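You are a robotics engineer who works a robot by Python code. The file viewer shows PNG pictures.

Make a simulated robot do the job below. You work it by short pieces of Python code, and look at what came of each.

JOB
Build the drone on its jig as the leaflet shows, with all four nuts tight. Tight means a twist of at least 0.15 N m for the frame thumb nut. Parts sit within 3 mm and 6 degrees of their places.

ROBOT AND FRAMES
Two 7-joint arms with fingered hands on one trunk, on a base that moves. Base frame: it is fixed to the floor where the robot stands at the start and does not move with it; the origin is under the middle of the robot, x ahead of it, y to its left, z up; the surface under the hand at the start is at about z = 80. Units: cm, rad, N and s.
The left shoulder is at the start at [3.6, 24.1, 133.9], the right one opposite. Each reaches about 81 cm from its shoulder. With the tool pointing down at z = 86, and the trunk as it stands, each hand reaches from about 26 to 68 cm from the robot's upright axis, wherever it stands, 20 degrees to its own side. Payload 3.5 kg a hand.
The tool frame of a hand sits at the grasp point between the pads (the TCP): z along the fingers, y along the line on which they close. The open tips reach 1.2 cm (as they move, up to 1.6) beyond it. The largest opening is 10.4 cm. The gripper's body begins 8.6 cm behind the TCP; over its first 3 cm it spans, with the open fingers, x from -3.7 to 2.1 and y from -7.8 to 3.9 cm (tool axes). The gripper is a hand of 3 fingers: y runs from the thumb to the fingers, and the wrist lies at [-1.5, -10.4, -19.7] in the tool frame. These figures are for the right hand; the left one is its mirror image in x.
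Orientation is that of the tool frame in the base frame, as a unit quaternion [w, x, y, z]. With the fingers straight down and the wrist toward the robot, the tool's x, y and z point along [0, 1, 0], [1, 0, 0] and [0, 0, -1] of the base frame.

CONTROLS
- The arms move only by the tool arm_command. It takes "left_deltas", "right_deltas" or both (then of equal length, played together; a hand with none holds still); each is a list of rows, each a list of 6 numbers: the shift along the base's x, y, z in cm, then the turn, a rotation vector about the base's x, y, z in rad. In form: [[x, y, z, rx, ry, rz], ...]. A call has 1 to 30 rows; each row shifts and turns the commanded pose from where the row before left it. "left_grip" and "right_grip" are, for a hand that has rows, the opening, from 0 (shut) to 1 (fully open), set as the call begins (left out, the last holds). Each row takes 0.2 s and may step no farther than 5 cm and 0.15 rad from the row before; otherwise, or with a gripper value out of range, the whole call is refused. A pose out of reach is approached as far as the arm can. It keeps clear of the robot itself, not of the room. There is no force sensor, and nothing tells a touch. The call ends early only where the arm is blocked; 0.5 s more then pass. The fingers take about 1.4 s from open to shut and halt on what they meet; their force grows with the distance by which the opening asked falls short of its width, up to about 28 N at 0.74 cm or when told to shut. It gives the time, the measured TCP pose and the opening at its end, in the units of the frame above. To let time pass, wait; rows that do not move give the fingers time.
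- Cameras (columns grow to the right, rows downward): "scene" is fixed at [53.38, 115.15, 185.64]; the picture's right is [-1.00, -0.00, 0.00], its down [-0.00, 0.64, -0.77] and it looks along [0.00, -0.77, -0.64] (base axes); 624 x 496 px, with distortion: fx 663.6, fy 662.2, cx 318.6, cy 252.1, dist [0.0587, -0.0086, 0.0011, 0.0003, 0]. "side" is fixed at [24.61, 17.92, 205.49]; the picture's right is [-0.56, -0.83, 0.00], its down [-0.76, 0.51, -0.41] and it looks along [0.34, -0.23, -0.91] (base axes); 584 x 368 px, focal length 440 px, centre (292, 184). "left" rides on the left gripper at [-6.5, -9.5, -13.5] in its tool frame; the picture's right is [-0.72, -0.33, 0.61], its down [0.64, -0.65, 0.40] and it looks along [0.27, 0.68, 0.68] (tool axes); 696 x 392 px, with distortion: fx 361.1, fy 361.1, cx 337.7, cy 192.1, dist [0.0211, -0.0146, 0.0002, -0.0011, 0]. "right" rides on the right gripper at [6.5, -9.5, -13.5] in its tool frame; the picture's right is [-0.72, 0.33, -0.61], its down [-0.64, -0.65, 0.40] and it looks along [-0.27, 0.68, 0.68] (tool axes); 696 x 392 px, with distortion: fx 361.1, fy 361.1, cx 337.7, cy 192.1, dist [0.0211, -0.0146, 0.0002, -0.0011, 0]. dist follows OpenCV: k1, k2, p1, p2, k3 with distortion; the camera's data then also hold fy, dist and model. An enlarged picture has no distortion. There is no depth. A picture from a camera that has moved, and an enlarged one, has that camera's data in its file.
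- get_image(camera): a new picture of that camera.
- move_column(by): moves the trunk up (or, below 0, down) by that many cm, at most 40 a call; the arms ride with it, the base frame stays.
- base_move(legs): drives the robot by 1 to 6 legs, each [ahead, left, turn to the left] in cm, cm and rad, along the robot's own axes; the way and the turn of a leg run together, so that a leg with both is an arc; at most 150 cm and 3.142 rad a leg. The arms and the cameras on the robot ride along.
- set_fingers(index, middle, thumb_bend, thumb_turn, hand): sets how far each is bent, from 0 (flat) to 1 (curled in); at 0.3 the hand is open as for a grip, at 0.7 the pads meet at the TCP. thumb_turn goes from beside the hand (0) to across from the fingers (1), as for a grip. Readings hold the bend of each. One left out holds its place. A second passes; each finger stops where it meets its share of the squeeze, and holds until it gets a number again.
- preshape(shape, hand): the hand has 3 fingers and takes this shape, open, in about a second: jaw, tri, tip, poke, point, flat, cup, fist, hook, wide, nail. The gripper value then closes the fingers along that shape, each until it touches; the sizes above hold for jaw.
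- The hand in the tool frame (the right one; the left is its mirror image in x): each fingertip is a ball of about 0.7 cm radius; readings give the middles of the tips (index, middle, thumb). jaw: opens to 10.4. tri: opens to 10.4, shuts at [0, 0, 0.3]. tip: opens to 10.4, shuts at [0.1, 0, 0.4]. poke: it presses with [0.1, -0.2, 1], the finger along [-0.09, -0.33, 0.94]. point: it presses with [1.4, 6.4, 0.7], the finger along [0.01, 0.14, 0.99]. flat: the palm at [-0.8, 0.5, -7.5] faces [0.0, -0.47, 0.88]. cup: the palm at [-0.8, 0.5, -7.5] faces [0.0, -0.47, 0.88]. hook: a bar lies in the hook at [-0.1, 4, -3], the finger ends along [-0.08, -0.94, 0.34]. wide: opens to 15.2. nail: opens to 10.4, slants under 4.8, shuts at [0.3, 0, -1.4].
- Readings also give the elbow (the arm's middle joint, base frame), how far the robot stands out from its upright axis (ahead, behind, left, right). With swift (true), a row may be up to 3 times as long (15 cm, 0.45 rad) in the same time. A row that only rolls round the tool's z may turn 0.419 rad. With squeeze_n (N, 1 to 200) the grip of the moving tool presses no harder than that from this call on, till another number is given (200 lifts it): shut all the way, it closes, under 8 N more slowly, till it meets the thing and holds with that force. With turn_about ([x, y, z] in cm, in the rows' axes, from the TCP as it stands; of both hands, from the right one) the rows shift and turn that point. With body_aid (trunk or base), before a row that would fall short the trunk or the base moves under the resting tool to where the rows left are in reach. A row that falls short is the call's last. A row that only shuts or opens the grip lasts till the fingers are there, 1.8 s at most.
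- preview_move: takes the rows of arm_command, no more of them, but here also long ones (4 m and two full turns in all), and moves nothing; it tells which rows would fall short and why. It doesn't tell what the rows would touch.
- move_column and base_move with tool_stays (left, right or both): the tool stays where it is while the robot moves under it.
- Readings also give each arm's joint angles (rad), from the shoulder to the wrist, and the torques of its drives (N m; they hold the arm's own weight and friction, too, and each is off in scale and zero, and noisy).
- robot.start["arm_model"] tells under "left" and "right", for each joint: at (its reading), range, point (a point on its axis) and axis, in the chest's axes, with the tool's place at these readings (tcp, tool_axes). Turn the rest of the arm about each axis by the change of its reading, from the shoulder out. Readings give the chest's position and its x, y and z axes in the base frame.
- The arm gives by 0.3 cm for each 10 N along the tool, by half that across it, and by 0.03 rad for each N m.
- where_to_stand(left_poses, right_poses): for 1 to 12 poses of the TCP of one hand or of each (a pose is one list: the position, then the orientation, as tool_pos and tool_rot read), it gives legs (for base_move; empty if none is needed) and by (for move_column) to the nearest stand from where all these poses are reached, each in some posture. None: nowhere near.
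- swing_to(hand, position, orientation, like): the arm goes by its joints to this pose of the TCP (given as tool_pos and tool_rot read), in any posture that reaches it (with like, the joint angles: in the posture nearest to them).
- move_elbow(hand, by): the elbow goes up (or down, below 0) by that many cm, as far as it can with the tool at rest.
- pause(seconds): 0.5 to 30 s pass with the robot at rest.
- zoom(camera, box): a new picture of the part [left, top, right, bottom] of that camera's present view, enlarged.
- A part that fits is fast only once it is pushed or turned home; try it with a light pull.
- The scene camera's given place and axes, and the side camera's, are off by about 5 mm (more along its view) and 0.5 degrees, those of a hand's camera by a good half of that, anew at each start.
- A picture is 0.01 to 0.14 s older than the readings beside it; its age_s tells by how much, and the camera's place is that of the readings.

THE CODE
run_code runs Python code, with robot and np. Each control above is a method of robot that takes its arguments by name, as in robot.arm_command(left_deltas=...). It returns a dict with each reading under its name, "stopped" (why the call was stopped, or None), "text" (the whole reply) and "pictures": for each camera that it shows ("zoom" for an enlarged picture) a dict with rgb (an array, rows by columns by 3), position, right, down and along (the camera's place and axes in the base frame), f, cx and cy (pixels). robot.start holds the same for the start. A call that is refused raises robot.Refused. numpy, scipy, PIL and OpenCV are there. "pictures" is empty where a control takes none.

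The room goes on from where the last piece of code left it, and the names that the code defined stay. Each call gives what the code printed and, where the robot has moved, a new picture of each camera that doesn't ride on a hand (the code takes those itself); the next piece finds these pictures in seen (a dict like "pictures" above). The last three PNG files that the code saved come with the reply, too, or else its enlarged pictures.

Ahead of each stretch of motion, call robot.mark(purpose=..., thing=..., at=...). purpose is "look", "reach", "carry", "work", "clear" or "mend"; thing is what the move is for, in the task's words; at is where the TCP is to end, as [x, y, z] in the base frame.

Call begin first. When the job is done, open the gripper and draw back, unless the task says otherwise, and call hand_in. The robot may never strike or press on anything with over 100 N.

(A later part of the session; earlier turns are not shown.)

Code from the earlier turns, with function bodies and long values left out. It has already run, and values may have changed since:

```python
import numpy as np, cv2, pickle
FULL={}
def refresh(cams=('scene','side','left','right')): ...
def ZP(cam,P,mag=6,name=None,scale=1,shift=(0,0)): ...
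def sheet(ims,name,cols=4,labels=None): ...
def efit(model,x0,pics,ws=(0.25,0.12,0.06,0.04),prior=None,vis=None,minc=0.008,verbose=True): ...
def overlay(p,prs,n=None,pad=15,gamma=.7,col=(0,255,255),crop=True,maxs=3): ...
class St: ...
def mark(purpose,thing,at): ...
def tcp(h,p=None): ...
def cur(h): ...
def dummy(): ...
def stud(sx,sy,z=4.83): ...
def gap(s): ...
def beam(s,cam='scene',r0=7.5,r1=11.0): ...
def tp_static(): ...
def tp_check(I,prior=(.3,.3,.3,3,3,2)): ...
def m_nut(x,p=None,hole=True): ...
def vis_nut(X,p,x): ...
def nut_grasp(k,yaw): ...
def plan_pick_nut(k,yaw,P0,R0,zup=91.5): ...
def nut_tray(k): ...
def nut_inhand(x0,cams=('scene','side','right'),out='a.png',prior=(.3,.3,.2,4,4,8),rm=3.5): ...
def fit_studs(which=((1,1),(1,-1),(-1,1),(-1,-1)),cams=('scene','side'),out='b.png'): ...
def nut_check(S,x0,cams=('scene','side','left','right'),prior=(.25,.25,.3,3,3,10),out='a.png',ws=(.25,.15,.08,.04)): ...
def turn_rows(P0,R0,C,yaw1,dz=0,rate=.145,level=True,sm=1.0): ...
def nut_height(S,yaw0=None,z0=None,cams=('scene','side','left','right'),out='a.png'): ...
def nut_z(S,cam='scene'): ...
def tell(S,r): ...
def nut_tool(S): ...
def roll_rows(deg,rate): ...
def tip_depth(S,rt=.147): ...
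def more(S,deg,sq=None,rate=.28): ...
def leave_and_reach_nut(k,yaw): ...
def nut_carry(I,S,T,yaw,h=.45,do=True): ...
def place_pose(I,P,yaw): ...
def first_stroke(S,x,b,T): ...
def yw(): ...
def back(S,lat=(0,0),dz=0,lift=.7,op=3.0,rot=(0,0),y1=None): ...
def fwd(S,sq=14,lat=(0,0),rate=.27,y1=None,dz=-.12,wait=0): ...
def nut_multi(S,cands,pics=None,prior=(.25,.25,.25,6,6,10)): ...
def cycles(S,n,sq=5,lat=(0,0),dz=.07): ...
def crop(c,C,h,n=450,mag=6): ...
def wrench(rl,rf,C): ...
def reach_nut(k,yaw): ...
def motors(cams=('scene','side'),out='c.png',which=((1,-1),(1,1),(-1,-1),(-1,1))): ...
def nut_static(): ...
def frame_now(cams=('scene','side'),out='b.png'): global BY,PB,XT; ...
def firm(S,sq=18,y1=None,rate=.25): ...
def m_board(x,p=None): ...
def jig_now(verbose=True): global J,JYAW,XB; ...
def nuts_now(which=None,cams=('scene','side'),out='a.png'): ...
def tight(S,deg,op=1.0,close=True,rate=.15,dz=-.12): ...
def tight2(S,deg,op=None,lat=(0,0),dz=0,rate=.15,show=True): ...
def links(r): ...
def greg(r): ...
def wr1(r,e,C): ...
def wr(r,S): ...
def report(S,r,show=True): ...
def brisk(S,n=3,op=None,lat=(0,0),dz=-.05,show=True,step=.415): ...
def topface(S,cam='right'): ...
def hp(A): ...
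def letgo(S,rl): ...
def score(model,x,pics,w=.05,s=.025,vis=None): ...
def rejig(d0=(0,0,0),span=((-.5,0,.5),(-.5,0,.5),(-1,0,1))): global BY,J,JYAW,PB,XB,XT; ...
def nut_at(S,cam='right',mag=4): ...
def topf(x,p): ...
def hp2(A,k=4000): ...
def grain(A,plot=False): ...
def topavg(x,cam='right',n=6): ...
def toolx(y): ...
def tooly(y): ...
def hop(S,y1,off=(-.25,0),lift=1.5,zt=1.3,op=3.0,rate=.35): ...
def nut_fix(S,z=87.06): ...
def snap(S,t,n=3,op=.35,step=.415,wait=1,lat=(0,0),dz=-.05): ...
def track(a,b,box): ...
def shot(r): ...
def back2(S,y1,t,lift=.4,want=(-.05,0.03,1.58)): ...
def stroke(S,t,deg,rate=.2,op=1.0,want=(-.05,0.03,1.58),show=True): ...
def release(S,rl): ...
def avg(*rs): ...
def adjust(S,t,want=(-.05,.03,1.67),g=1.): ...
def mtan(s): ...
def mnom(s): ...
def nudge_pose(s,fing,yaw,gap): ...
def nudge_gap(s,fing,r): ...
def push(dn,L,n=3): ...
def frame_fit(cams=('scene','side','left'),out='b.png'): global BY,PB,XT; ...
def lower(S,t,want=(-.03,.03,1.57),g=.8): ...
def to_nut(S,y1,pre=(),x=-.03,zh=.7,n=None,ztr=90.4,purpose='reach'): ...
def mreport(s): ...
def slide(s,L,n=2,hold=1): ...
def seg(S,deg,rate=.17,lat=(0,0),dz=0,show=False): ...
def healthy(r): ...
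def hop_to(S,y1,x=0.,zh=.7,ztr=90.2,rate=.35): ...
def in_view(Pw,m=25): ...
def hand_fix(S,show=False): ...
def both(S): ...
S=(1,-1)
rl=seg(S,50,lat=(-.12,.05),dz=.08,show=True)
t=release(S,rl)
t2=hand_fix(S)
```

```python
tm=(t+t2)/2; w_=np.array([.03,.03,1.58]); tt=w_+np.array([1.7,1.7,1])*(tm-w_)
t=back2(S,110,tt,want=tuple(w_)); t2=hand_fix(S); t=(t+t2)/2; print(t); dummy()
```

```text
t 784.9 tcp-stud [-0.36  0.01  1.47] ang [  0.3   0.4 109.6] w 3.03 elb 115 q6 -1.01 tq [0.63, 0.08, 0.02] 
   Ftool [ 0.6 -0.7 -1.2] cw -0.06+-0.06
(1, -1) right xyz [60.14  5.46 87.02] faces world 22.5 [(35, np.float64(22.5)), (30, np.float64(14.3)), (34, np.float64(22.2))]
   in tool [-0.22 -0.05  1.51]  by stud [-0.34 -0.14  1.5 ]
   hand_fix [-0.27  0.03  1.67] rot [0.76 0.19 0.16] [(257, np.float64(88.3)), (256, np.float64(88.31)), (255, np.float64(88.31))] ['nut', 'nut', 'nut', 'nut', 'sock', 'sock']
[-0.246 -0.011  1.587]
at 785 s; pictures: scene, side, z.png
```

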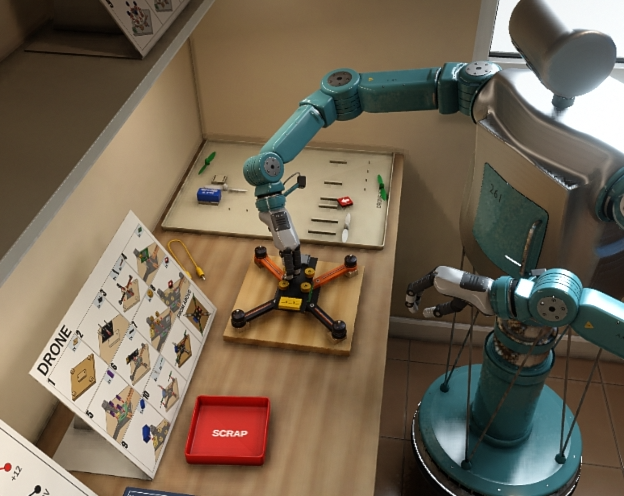

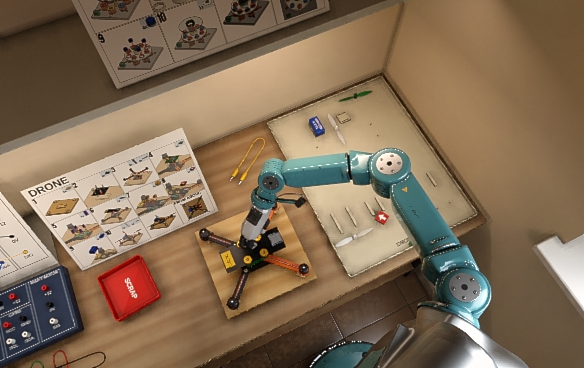

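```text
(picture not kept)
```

```python
mark('work','frame thumb nut',list(cur('right')[0]))
rl=stroke(S,t,50,rate=.17,want=(-.03,.0,1.58),show=True); t=hand_fix(S)
```

```text
t 787.4 tcp-stud [ 0.33 -0.11  1.4 ] ang [ 0.3 -0.3 59.8] w 1.36 elb 118 q6 -0.61 tq [0.54, 1.31, 0.27] 
   tips [[0.51, 1.4, 0.42], [-1.09, 0.82, 0.09], [-0.38, -1.31, 0.2]]
   Ftool [ 4.6  0.4 -2.1] cw -0.02+-0.06
   in tool [0.02 0.51 1.52] faces: world 16.9 hand 17.0 [8, 11, 12]
   tip depth -0.069 (far edge 0.210, width 0.07, side 0.27)
   hand_fix [ 0.45 -0.13  1.55] rot [-0.33  0.04 -0.27] [(212, np.float64(88.34)), (214, np.float64(88.35)), (167, np.float64(88.37))] ['nut', 'nut', 'nut', 'nut', 'sock', 'sock']
at 787 s; pictures: scene, side, a.png
```

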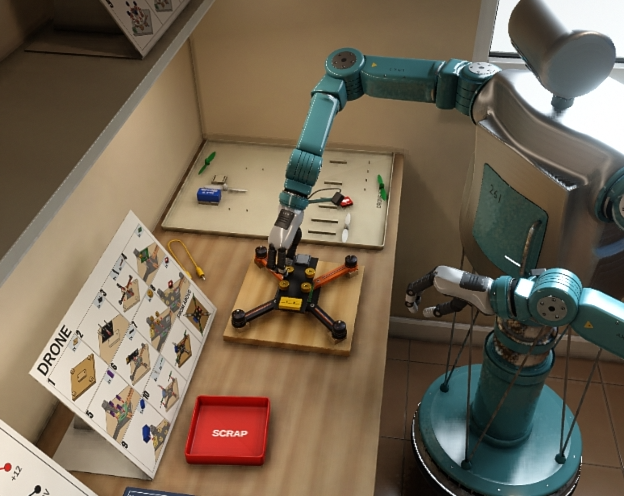

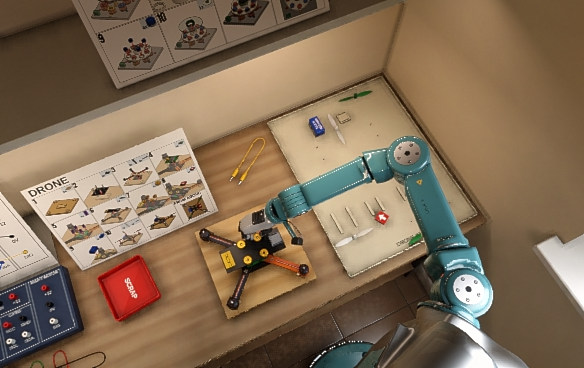

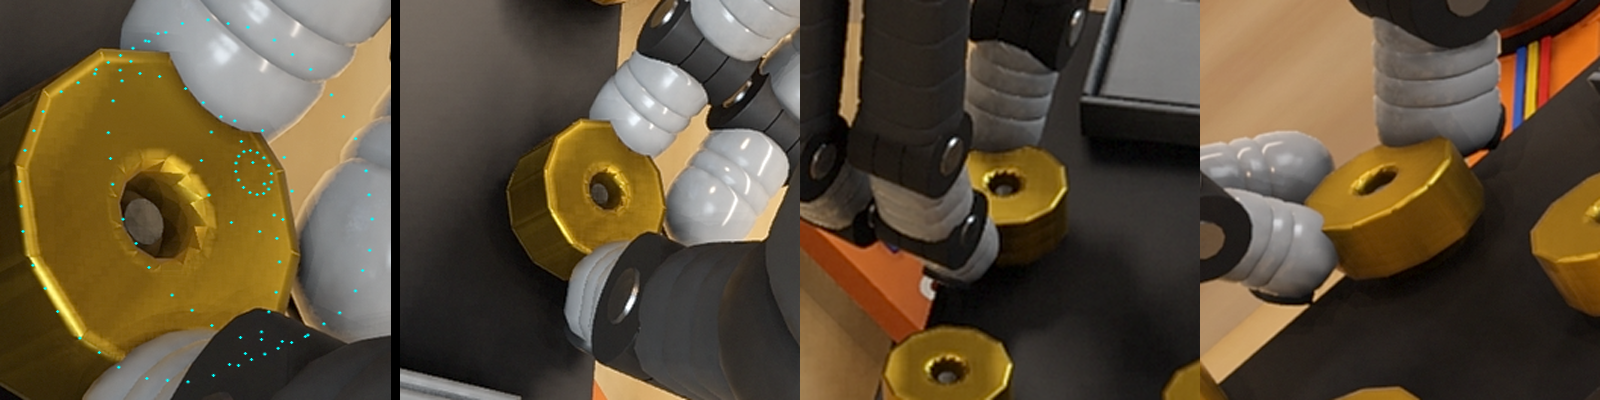

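```python
rl=seg(S,22,lat=(.36,-.1),dz=.03,show=True); t=hand_fix(S)
```

```text
t 788.8 tcp-stud [ 0.1  -0.26  1.46] ang [ 0.1 -0.4 37.8] w 1.35 elb 117 q6 -0.89 tq [0.59, 1.94, 0.45] 
   tips [[0.49, 1.5, 0.39], [-1.09, 0.82, 0.09], [-0.38, -1.31, 0.2]]
   Ftool [ 8.4 -1.3 -1.5] cw 0.05+-0.06
   in tool [0.1  0.43 1.41] faces: world 4.2 hand 26.4 [11, 10, 10]
   tip not seen
   hand_fix [ 0.45 -0.04  1.67] rot [-0.25 -0.06 -0.25] [(192, np.float64(88.29)), (193, np.float64(88.29)), (65, np.float64(88.62))] ['nut', 'nut', 'nut', 'nut', 'sock', 'sock']
at 789 s; pictures: scene, side, a.png
```

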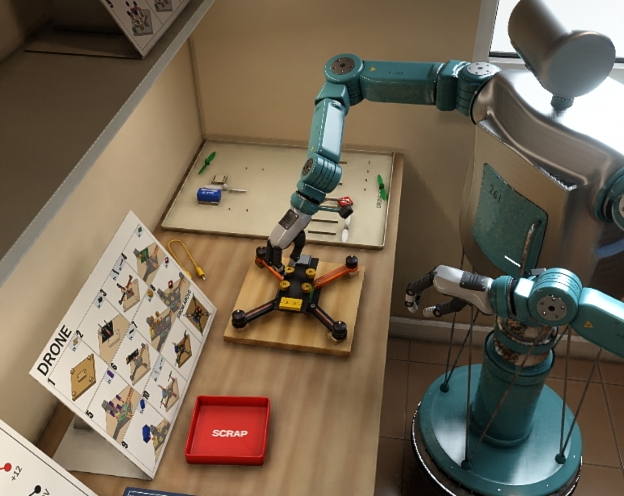

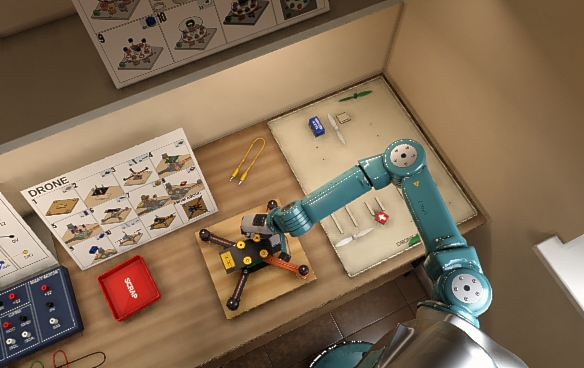

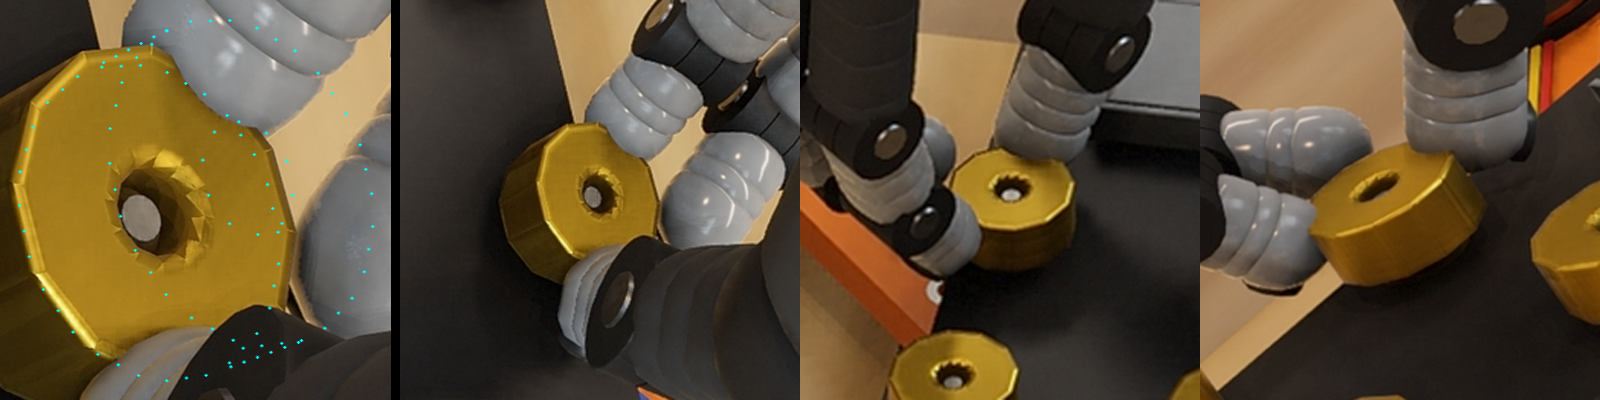

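```python
mark('mend','frame thumb nut',list(cur('right')[0]))
t=release(S,rl); pics=rejig(span=((-.3,0),(-.2,.2),(-.4,.4))); frame_fit(('scene','side'),out='b.png'); t=both(S); print(t)
```

```text
dtau [-0.24 -4.04  0.74  3.71  0.9   1.62  0.44] F [-6.2  6.2  1.2] twist cw 0.123 +- 0.074 res [ 0.3  0.1 -0.8  0.8 -0.8 -0.1  0.3]
   Ftool [-0.1 -0.3 -0.3] cw -0.05+-0.06
(1, -1) right xyz [59.73  5.77 87.1 ] faces world 7.3 [(37, np.float64(7.2)), (37, np.float64(7.3)), (30, np.float64(7.5))]
   in tool [ 0.29 -0.02  1.59]  by stud [-0.33  0.15  1.59]
[(172, array([58.  ,  8.43, -9.84])), (171, array([58.  ,  8.43, -9.85])), (171, array([58.  ,  8.43, -9.84]))]
jig moved in all [0.42 0.34] -1.44
[(92, array([57.98,  8.52, -9.68])), (92, array([57.98,  8.52, -9.66])), (92, array([57.97,  8.53, -9.6 ]))]
plate vs jig [-0.06  0.09  0.02  0.    0.    0.14]
(1, -1) right xyz [59.75  5.76 87.08] faces world 6.5 [(33, np.float64(6.5)), (33, np.float64(7.0)), (29, np.float64(7.4))]
   in tool [ 0.28 -0.03  1.59]  by stud [0.17 0.11 1.59]
   hand_fix [0.27 0.02 1.67] rot [-0.23 -0.12 -0.21] [(214, np.float64(88.38)), (214, np.float64(88.38)), (213, np.float64(88.37))] ['nut', 'nut', 'nut', 'nut', 'sock', 'sock']
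[ 0.273 -0.003  1.626]
at 790 s; pictures: scene, side, b.png
```

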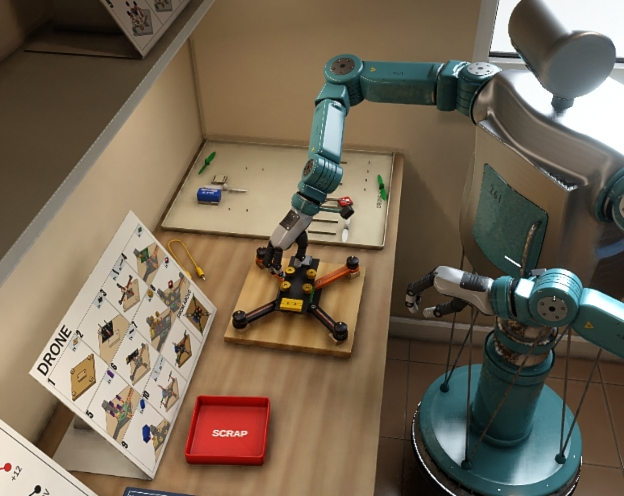

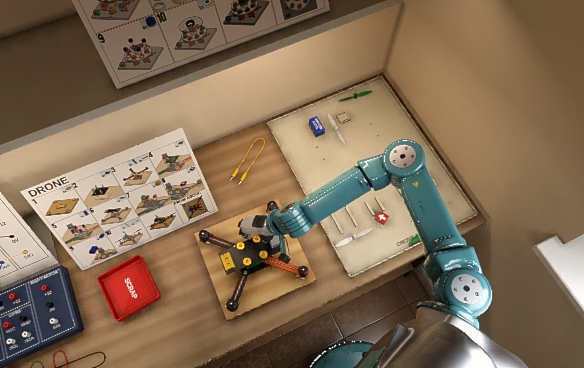

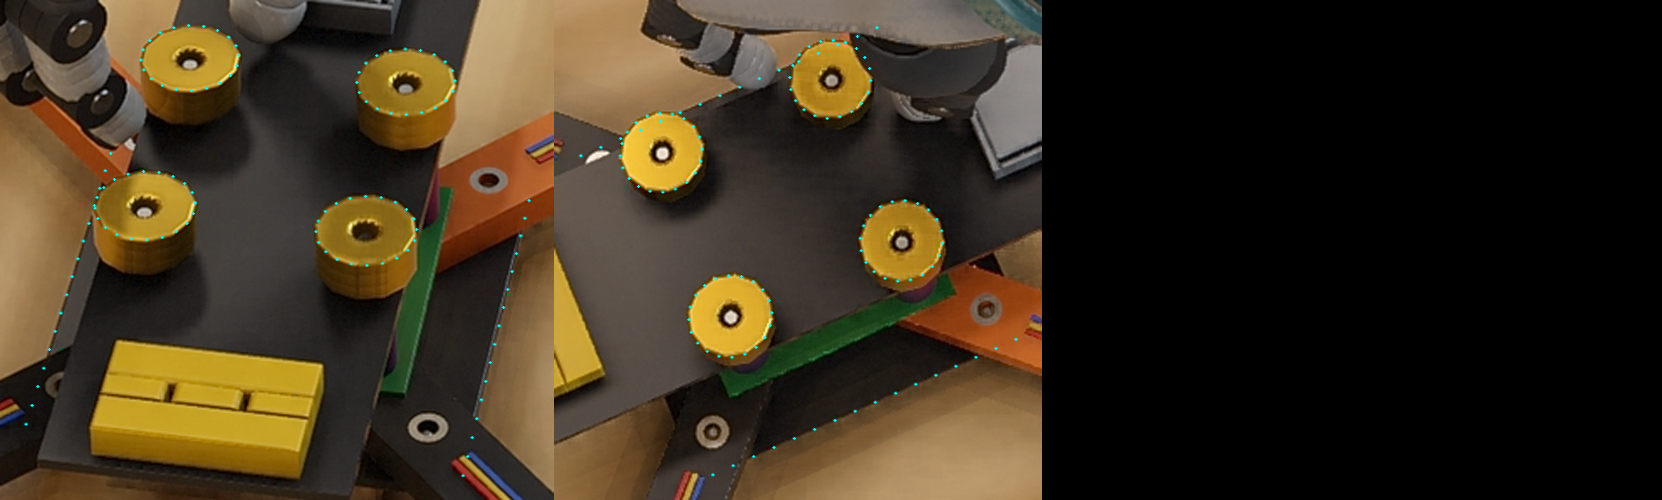

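```python
mark('reach','frame thumb nut',list(cur('right')[0]))
w_=np.array([-.03,.0,1.58]); tt=w_+np.array([2,2,1])*(t-w_)
t=back2(S,85,tt,want=tuple(w_)); t2=hand_fix(S); t=(t+t2)/2; print(t); dummy()
```

```text
t 791.7 tcp-stud [-0.15 -0.05  1.52] ang [ 0.5  0.2 84.8] w 2.96 elb 118 q6 -0.64 tq [0.25, 0.57, 0.08] 
   Ftool [ 0.   0.2 -0.2] cw 0.02+-0.07
(1, -1) right xyz [59.84  5.66 87.07] faces world 8.1 [(30, np.float64(8.1)), (30, np.float64(8.4)), (24, np.float64(13.3))]
   in tool [-0.06 -0.05  1.56]  by stud [-0.15  0.04  1.56]
   hand_fix [-0.01 -0.18  1.43] rot [-0.63 -0.   -0.54] [(191, np.float64(88.44)), (205, np.float64(88.59)), (200, np.float64(88.36))] ['nut', 'nut', 'nut', 'nut', 'sock', 'sock']
[-0.037 -0.117  1.494]
at 792 s; pictures: scene, side, z.png
```

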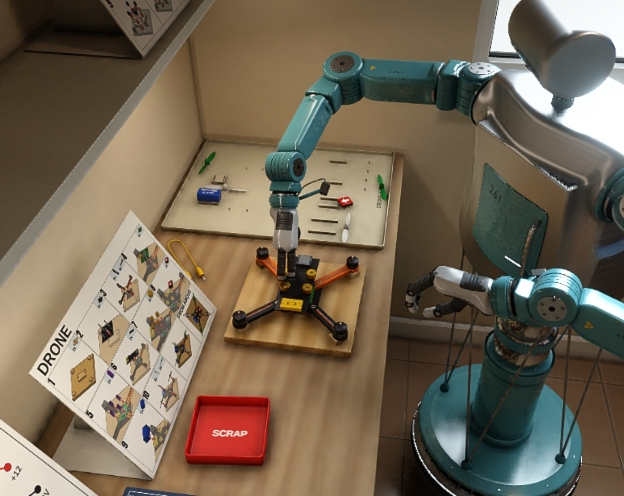

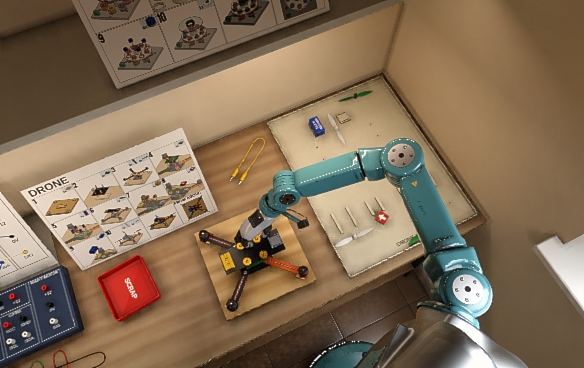

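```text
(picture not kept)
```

```python
def faces(S,t=None):
    T=tcp('right',FULL['right']); c=T[0]+T[1]@t; x0=np.r_[c[:2],87.06,0,0,0]; p=ZP('right',x0[:3]+[0,0,.8],4); cand=[]
    for y in(0,7.5,15,22.5):
        x0[5]=y; x=efit(m_nut,x0,[p],ws=(.12,.08,.05,.03),prior=(.1,.1,.1,1,1,10),vis=vis_nut,verbose=False); cand.append((score(m_nut,x,[p],.05,.012,vis_nut),x))
    sc_,x=max(cand,key=lambda c:c[0]); print('   faces %.1f'%(x[5]%30),[(round(c[0]),round(c[1][5]%30,1)) for c in cand]); return x,p
def rep2(S,r):
    tell(S,r); print('   tips',r['right_fingertips']); wr(r,S); t=hand_fix(S); x,p=faces(S,t); refresh(); C=np.r_[stud(*S)[:2],88.0]
    sheet([overlay(p,m_nut(x),(400,400)),crop('right',C,3,400,mag=2.2),crop('scene',C,3.5,400),crop('left',C,3.5,400)],'a.png',4); St.t=t
report=lambda S,r,show=True: rep2(S,r)
mark('work','frame thumb nut',list(cur('right')[0]))
rl=stroke(S,np.array([-.04,-.06,1.53]),48,rate=.17,want=(-.09,.0,1.58))
```

```text
t 794.7 tcp-stud [-0.36  0.34  1.5 ] ang [ 0.8  0.1 37.2] w 1.55 elb 118 q6 -0.87 tq [-1.04, -1.19, -0.07] 
   tips [[0.62, 1.02, 0.25], [-1.18, 1.44, 0.33], [0.49, -1.08, 0.11]]
   Ftool [-6.7 -0.9 -2.4] cw 0.15+-0.06
   hand_fix [-0.73  0.11  1.63] rot [-0.14 -0.19 -0.46] [(152, np.float64(88.36)), (151, np.float64(88.36)), (152, np.float64(88.36))] ['nut', 'nut', 'nut', 'nut', 'sock']
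   faces 21.1 [(7, np.float64(21.5)), (5, np.float64(3.9)), (6, np.float64(13.0)), (8, np.float64(21.1))]
at 795 s; pictures: scene, side, a.png
```

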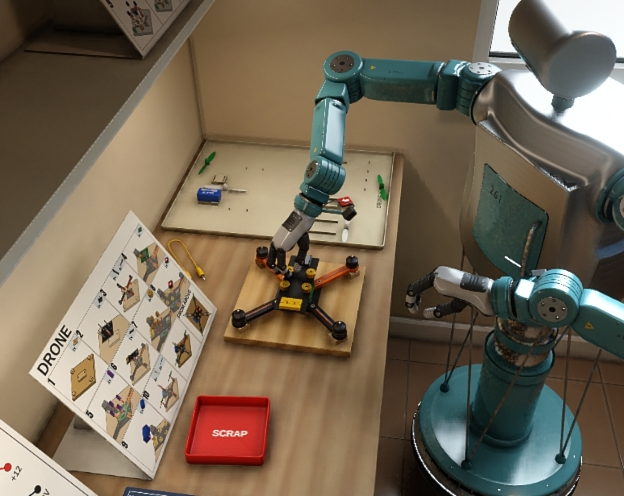

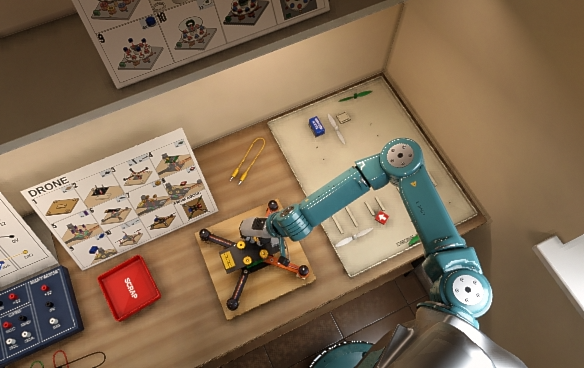

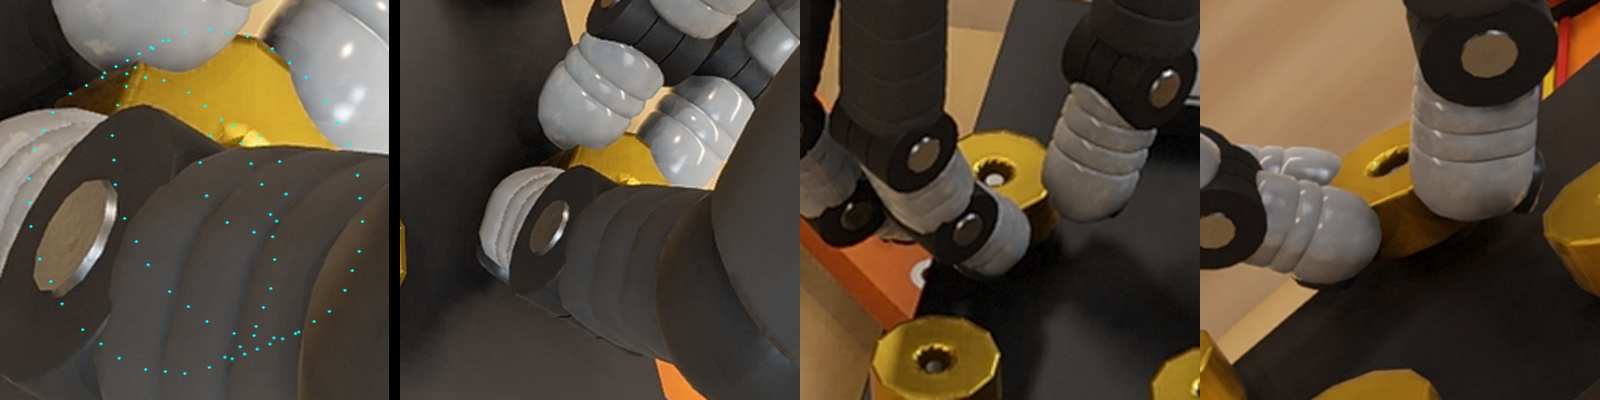

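```python
mark('mend','frame thumb nut',list(cur('right')[0]))
t=release(S,rl); pics=rejig(span=((0,.3),(-.3,0),(-.4,.4))); frame_fit(('scene','side'),out='b.png'); t=both(S); print(t)
```

```text
dtau [ 0.68  3.66 -0.13 -2.45 -0.73 -1.47 -0.11] F [ 3.8 -5.7  1.7] twist cw 0.168 +- 0.074 res [-1.   0.4  0.5  0.6 -0.7 -0.2  0.1]
   Ftool [ 0.  -0.6 -0.7] cw -0.02+-0.06
(1, -1) right xyz [60.11  5.58 87.11] faces world 23.9 [(8, np.float64(27.7)), (12, np.float64(23.9)), (10, np.float64(10.0))]
   in tool [-0.52  0.27  1.51]  by stud [-0.25  0.21  1.51]
[(165, array([ 58.09,   7.9 , -10.24])), (164, array([ 58.09,   7.9 , -10.24])), (164, array([ 58.09,   7.9 , -10.24]))]
jig moved in all [ 0.51 -0.19] -1.84
[(92, array([ 58.13,   7.88, -10.27])), (94, array([ 58.13,   7.88, -10.24])), (93, array([ 58.13,   7.88, -10.2 ]))]
plate vs jig [ 0.01 -0.02  0.02  0.    0.   -0.05]
(1, -1) right xyz [59.87  5.25 86.97] faces world 23.3 [(28, np.float64(23.2)), (20, np.float64(12.2)), (28, np.float64(23.3))]
   in tool [-0.57 -0.21  1.51]  by stud [-0.86 -0.09  1.51]
   hand_fix [-0.65 -0.08  1.69] rot [-0.22 -0.26 -0.15] [(165, np.float64(88.28)), (165, np.float64(88.27)), (165, np.float64(88.28))] ['nut', 'nut', 'nut', 'nut', 'sock']
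[-0.613 -0.15   1.601]
at 796 s; pictures: scene, side, b.png
```

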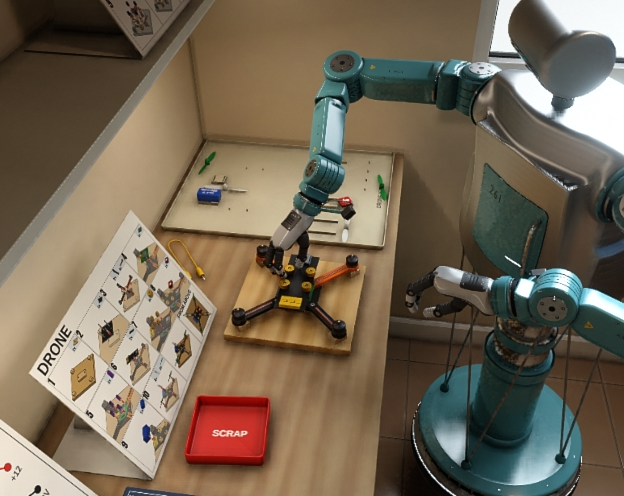

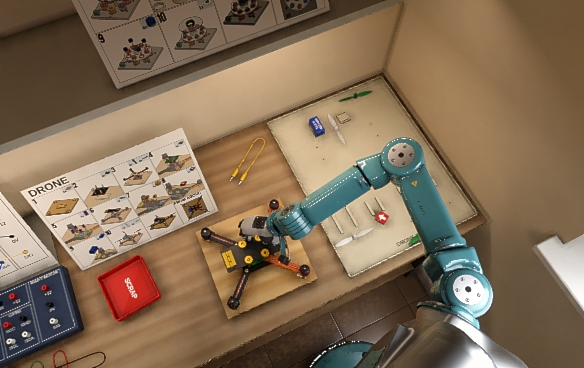

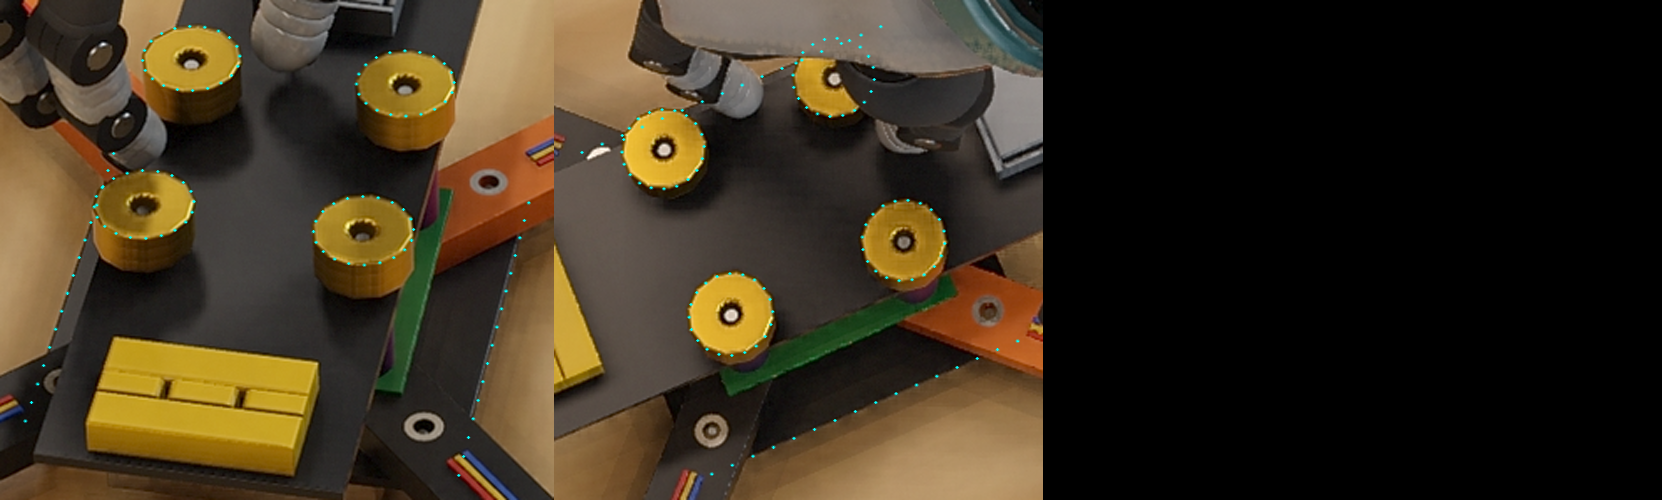

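```python
mark('mend','frame thumb nut',list(np.r_[stud(*S)[:2],88.64]))
w_=np.array([.17,-.02,1.58]); tt=w_+np.array([2,2,1])*(t-w_)
t=back2(S,72,tt,want=tuple(w_),lift=.3); t2=hand_fix(S); t=(t+t2)/2; print(t); dummy()
```

```text
t 797.6 tcp-stud [-0.13 -0.22  1.68] ang [ 0.1  0.  71.9] w 3.05 elb 120 q6 -0.49 tq [0.01, 0.57, 0.09] 
   Ftool [ 0.  -0.3 -0.3] cw 0.03+-0.07
(1, -1) right xyz [59.94  5.03 87.11] faces world 22.9 [(40, np.float64(23.0)), (28, np.float64(14.7)), (40, np.float64(22.9))]
   in tool [0.02 0.19 1.72]  by stud [-0.06  0.25  1.72]
   hand_fix [0.03 0.16 1.71] rot [-0.19  0.03 -0.33] [(212, np.float64(88.51)), (213, np.float64(88.51)), (221, np.float64(88.47))] ['nut', 'nut', 'nut', 'nut', 'sock', 'sock']
[0.028 0.175 1.717]
at 798 s; pictures: scene, side, z.png
```

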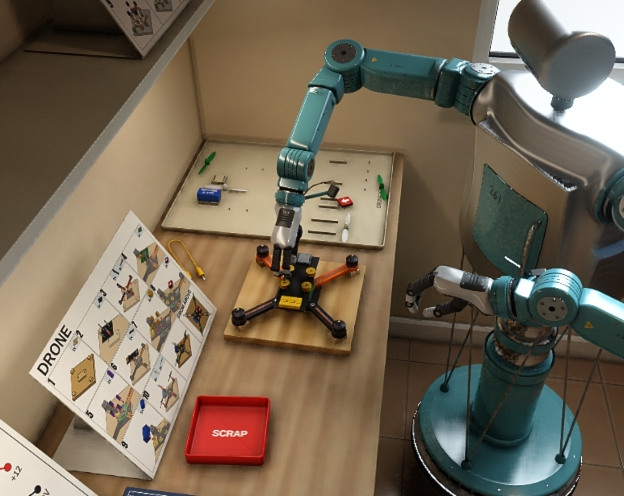

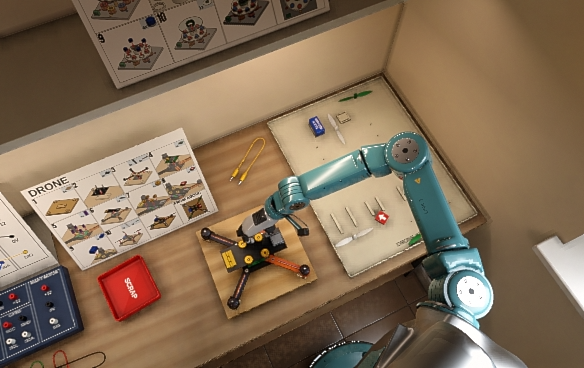

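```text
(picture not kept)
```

```python
t=adjust(S,t,want=(.13,.06,1.59),g=.8); t2=hand_fix(S); t=(t+t2)/2; print(t); dummy()
```

```text
t 798.1 tcp-stud [ 0.06 -0.16  1.48] ang [ 0.1  0.1 71.9] w 3.05 elb 120 q6 -0.49 tq [0.15, 0.66, 0.04] 
(1, -1) right xyz [59.96  5.02 87.14] faces world 22.8 [(44, np.float64(23.0)), (30, np.float64(16.6)), (44, np.float64(22.8))]
   in tool [0.14 0.09 1.51]  by stud [0.11 0.13 1.51]
   hand_fix [ 0.19 -0.02  1.43] rot [-0.22  0.13 -0.35] [(210, np.float64(88.54)), (210, np.float64(88.55)), (211, np.float64(88.54))] ['nut', 'nut', 'nut', 'nut', 'sock', 'sock']
[0.166 0.035 1.471]
at 798 s; pictures: scene, side, z.png
```

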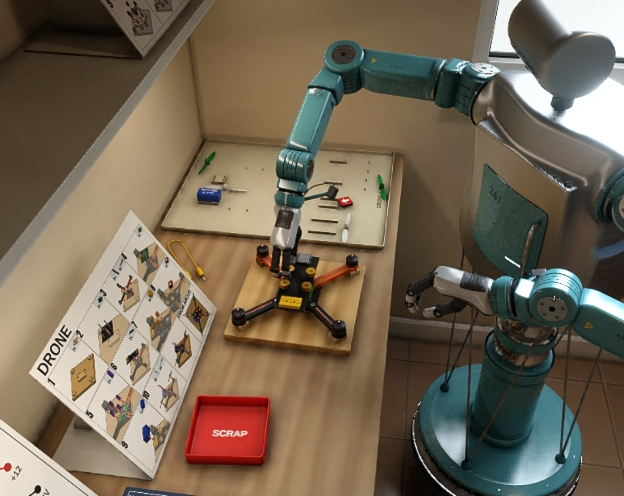

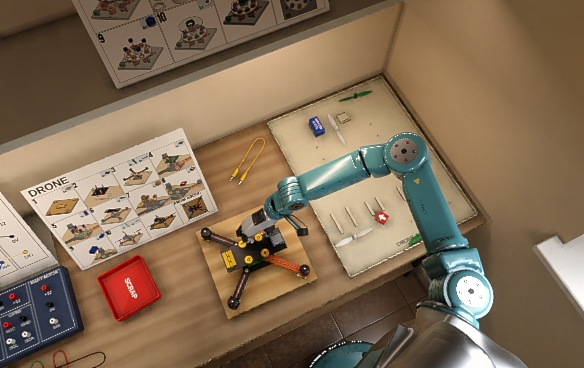

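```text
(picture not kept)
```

```python
mark('work','frame thumb nut',list(cur('right')[0]))
rl=stroke(S,np.array([.15,.05,1.49]),36,rate=.17,op=.92,want=(.13,.05,1.57))
```

```text
t 800.9 tcp-stud [ 0.18 -0.29  1.39] ang [ 0.3  0.  35.9] w 1.43 elb 119 q6 -0.84 tq [-0.17, 1.14, 0.22] 
   tips [[0.61, 1.51, 0.44], [-1.03, 0.85, 0.26], [-0.17, -1.43, 0.26]]
   Ftool [ 3.6 -0.4 -3.6] cw -0.01+-0.06
   hand_fix [ 0.45 -0.01  1.61] rot [-0.14  0.04 -0.04] [(194, np.float64(88.28)), (191, np.float64(88.28)), (182, np.float64(88.3))] ['nut', 'nut', 'nut', 'nut', 'sock', 'sock']
   faces 22.9 [(31, np.float64(22.9)), (27, np.float64(7.3)), (29, np.float64(22.5)), (30, np.float64(22.6))]
at 801 s; pictures: scene, side, a.png
```

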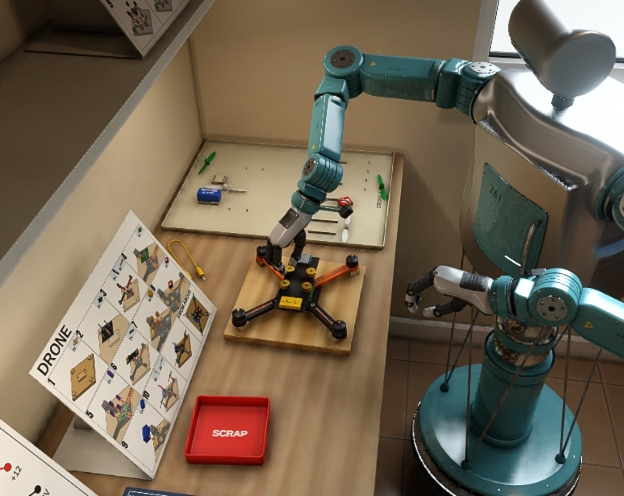

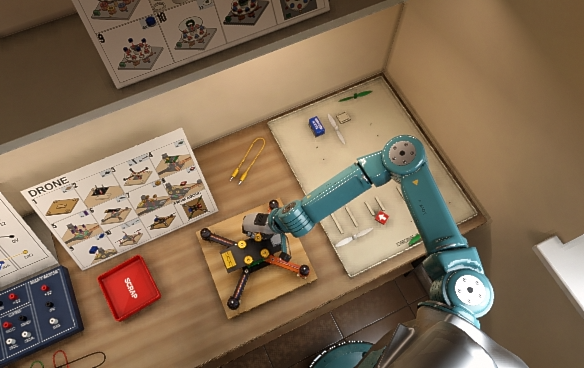

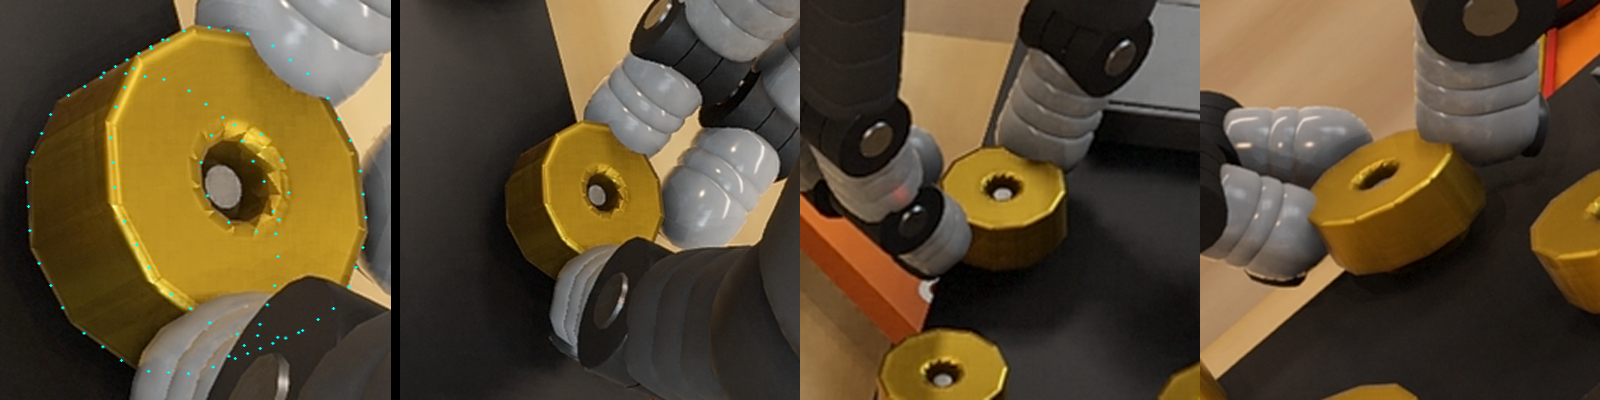

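```python
rl=seg(S,18,lat=(.17,0),dz=.10)
```

```text
t 802.1 tcp-stud [ 0.26 -0.27  1.45] ang [-0.1 -0.3 17.7] w 1.3 elb 118 q6 -1.12 tq [-0.3, 1.92, 0.43] 
   tips [[0.51, 1.31, 0.46], [-0.98, 0.91, 0.12], [-0.15, -1.19, 0.18]]
   Ftool [ 8.2 -0.4 -1.8] cw 0.04+-0.06
   hand_fix [ 0.49 -0.18  1.76] rot [-0.36  0.15 -0.27] [(72, np.float64(88.18)), (55, np.float64(88.21)), (54, np.float64(88.45))] ['nut', 'nut', 'nut', 'nut', 'sock', 'sock']
   faces 19.2 [(10, np.float64(27.2)), (8, np.float64(15.3)), (10, np.float64(19.2)), (8, np.float64(1.4))]
at 802 s; pictures: scene, side, a.png
```

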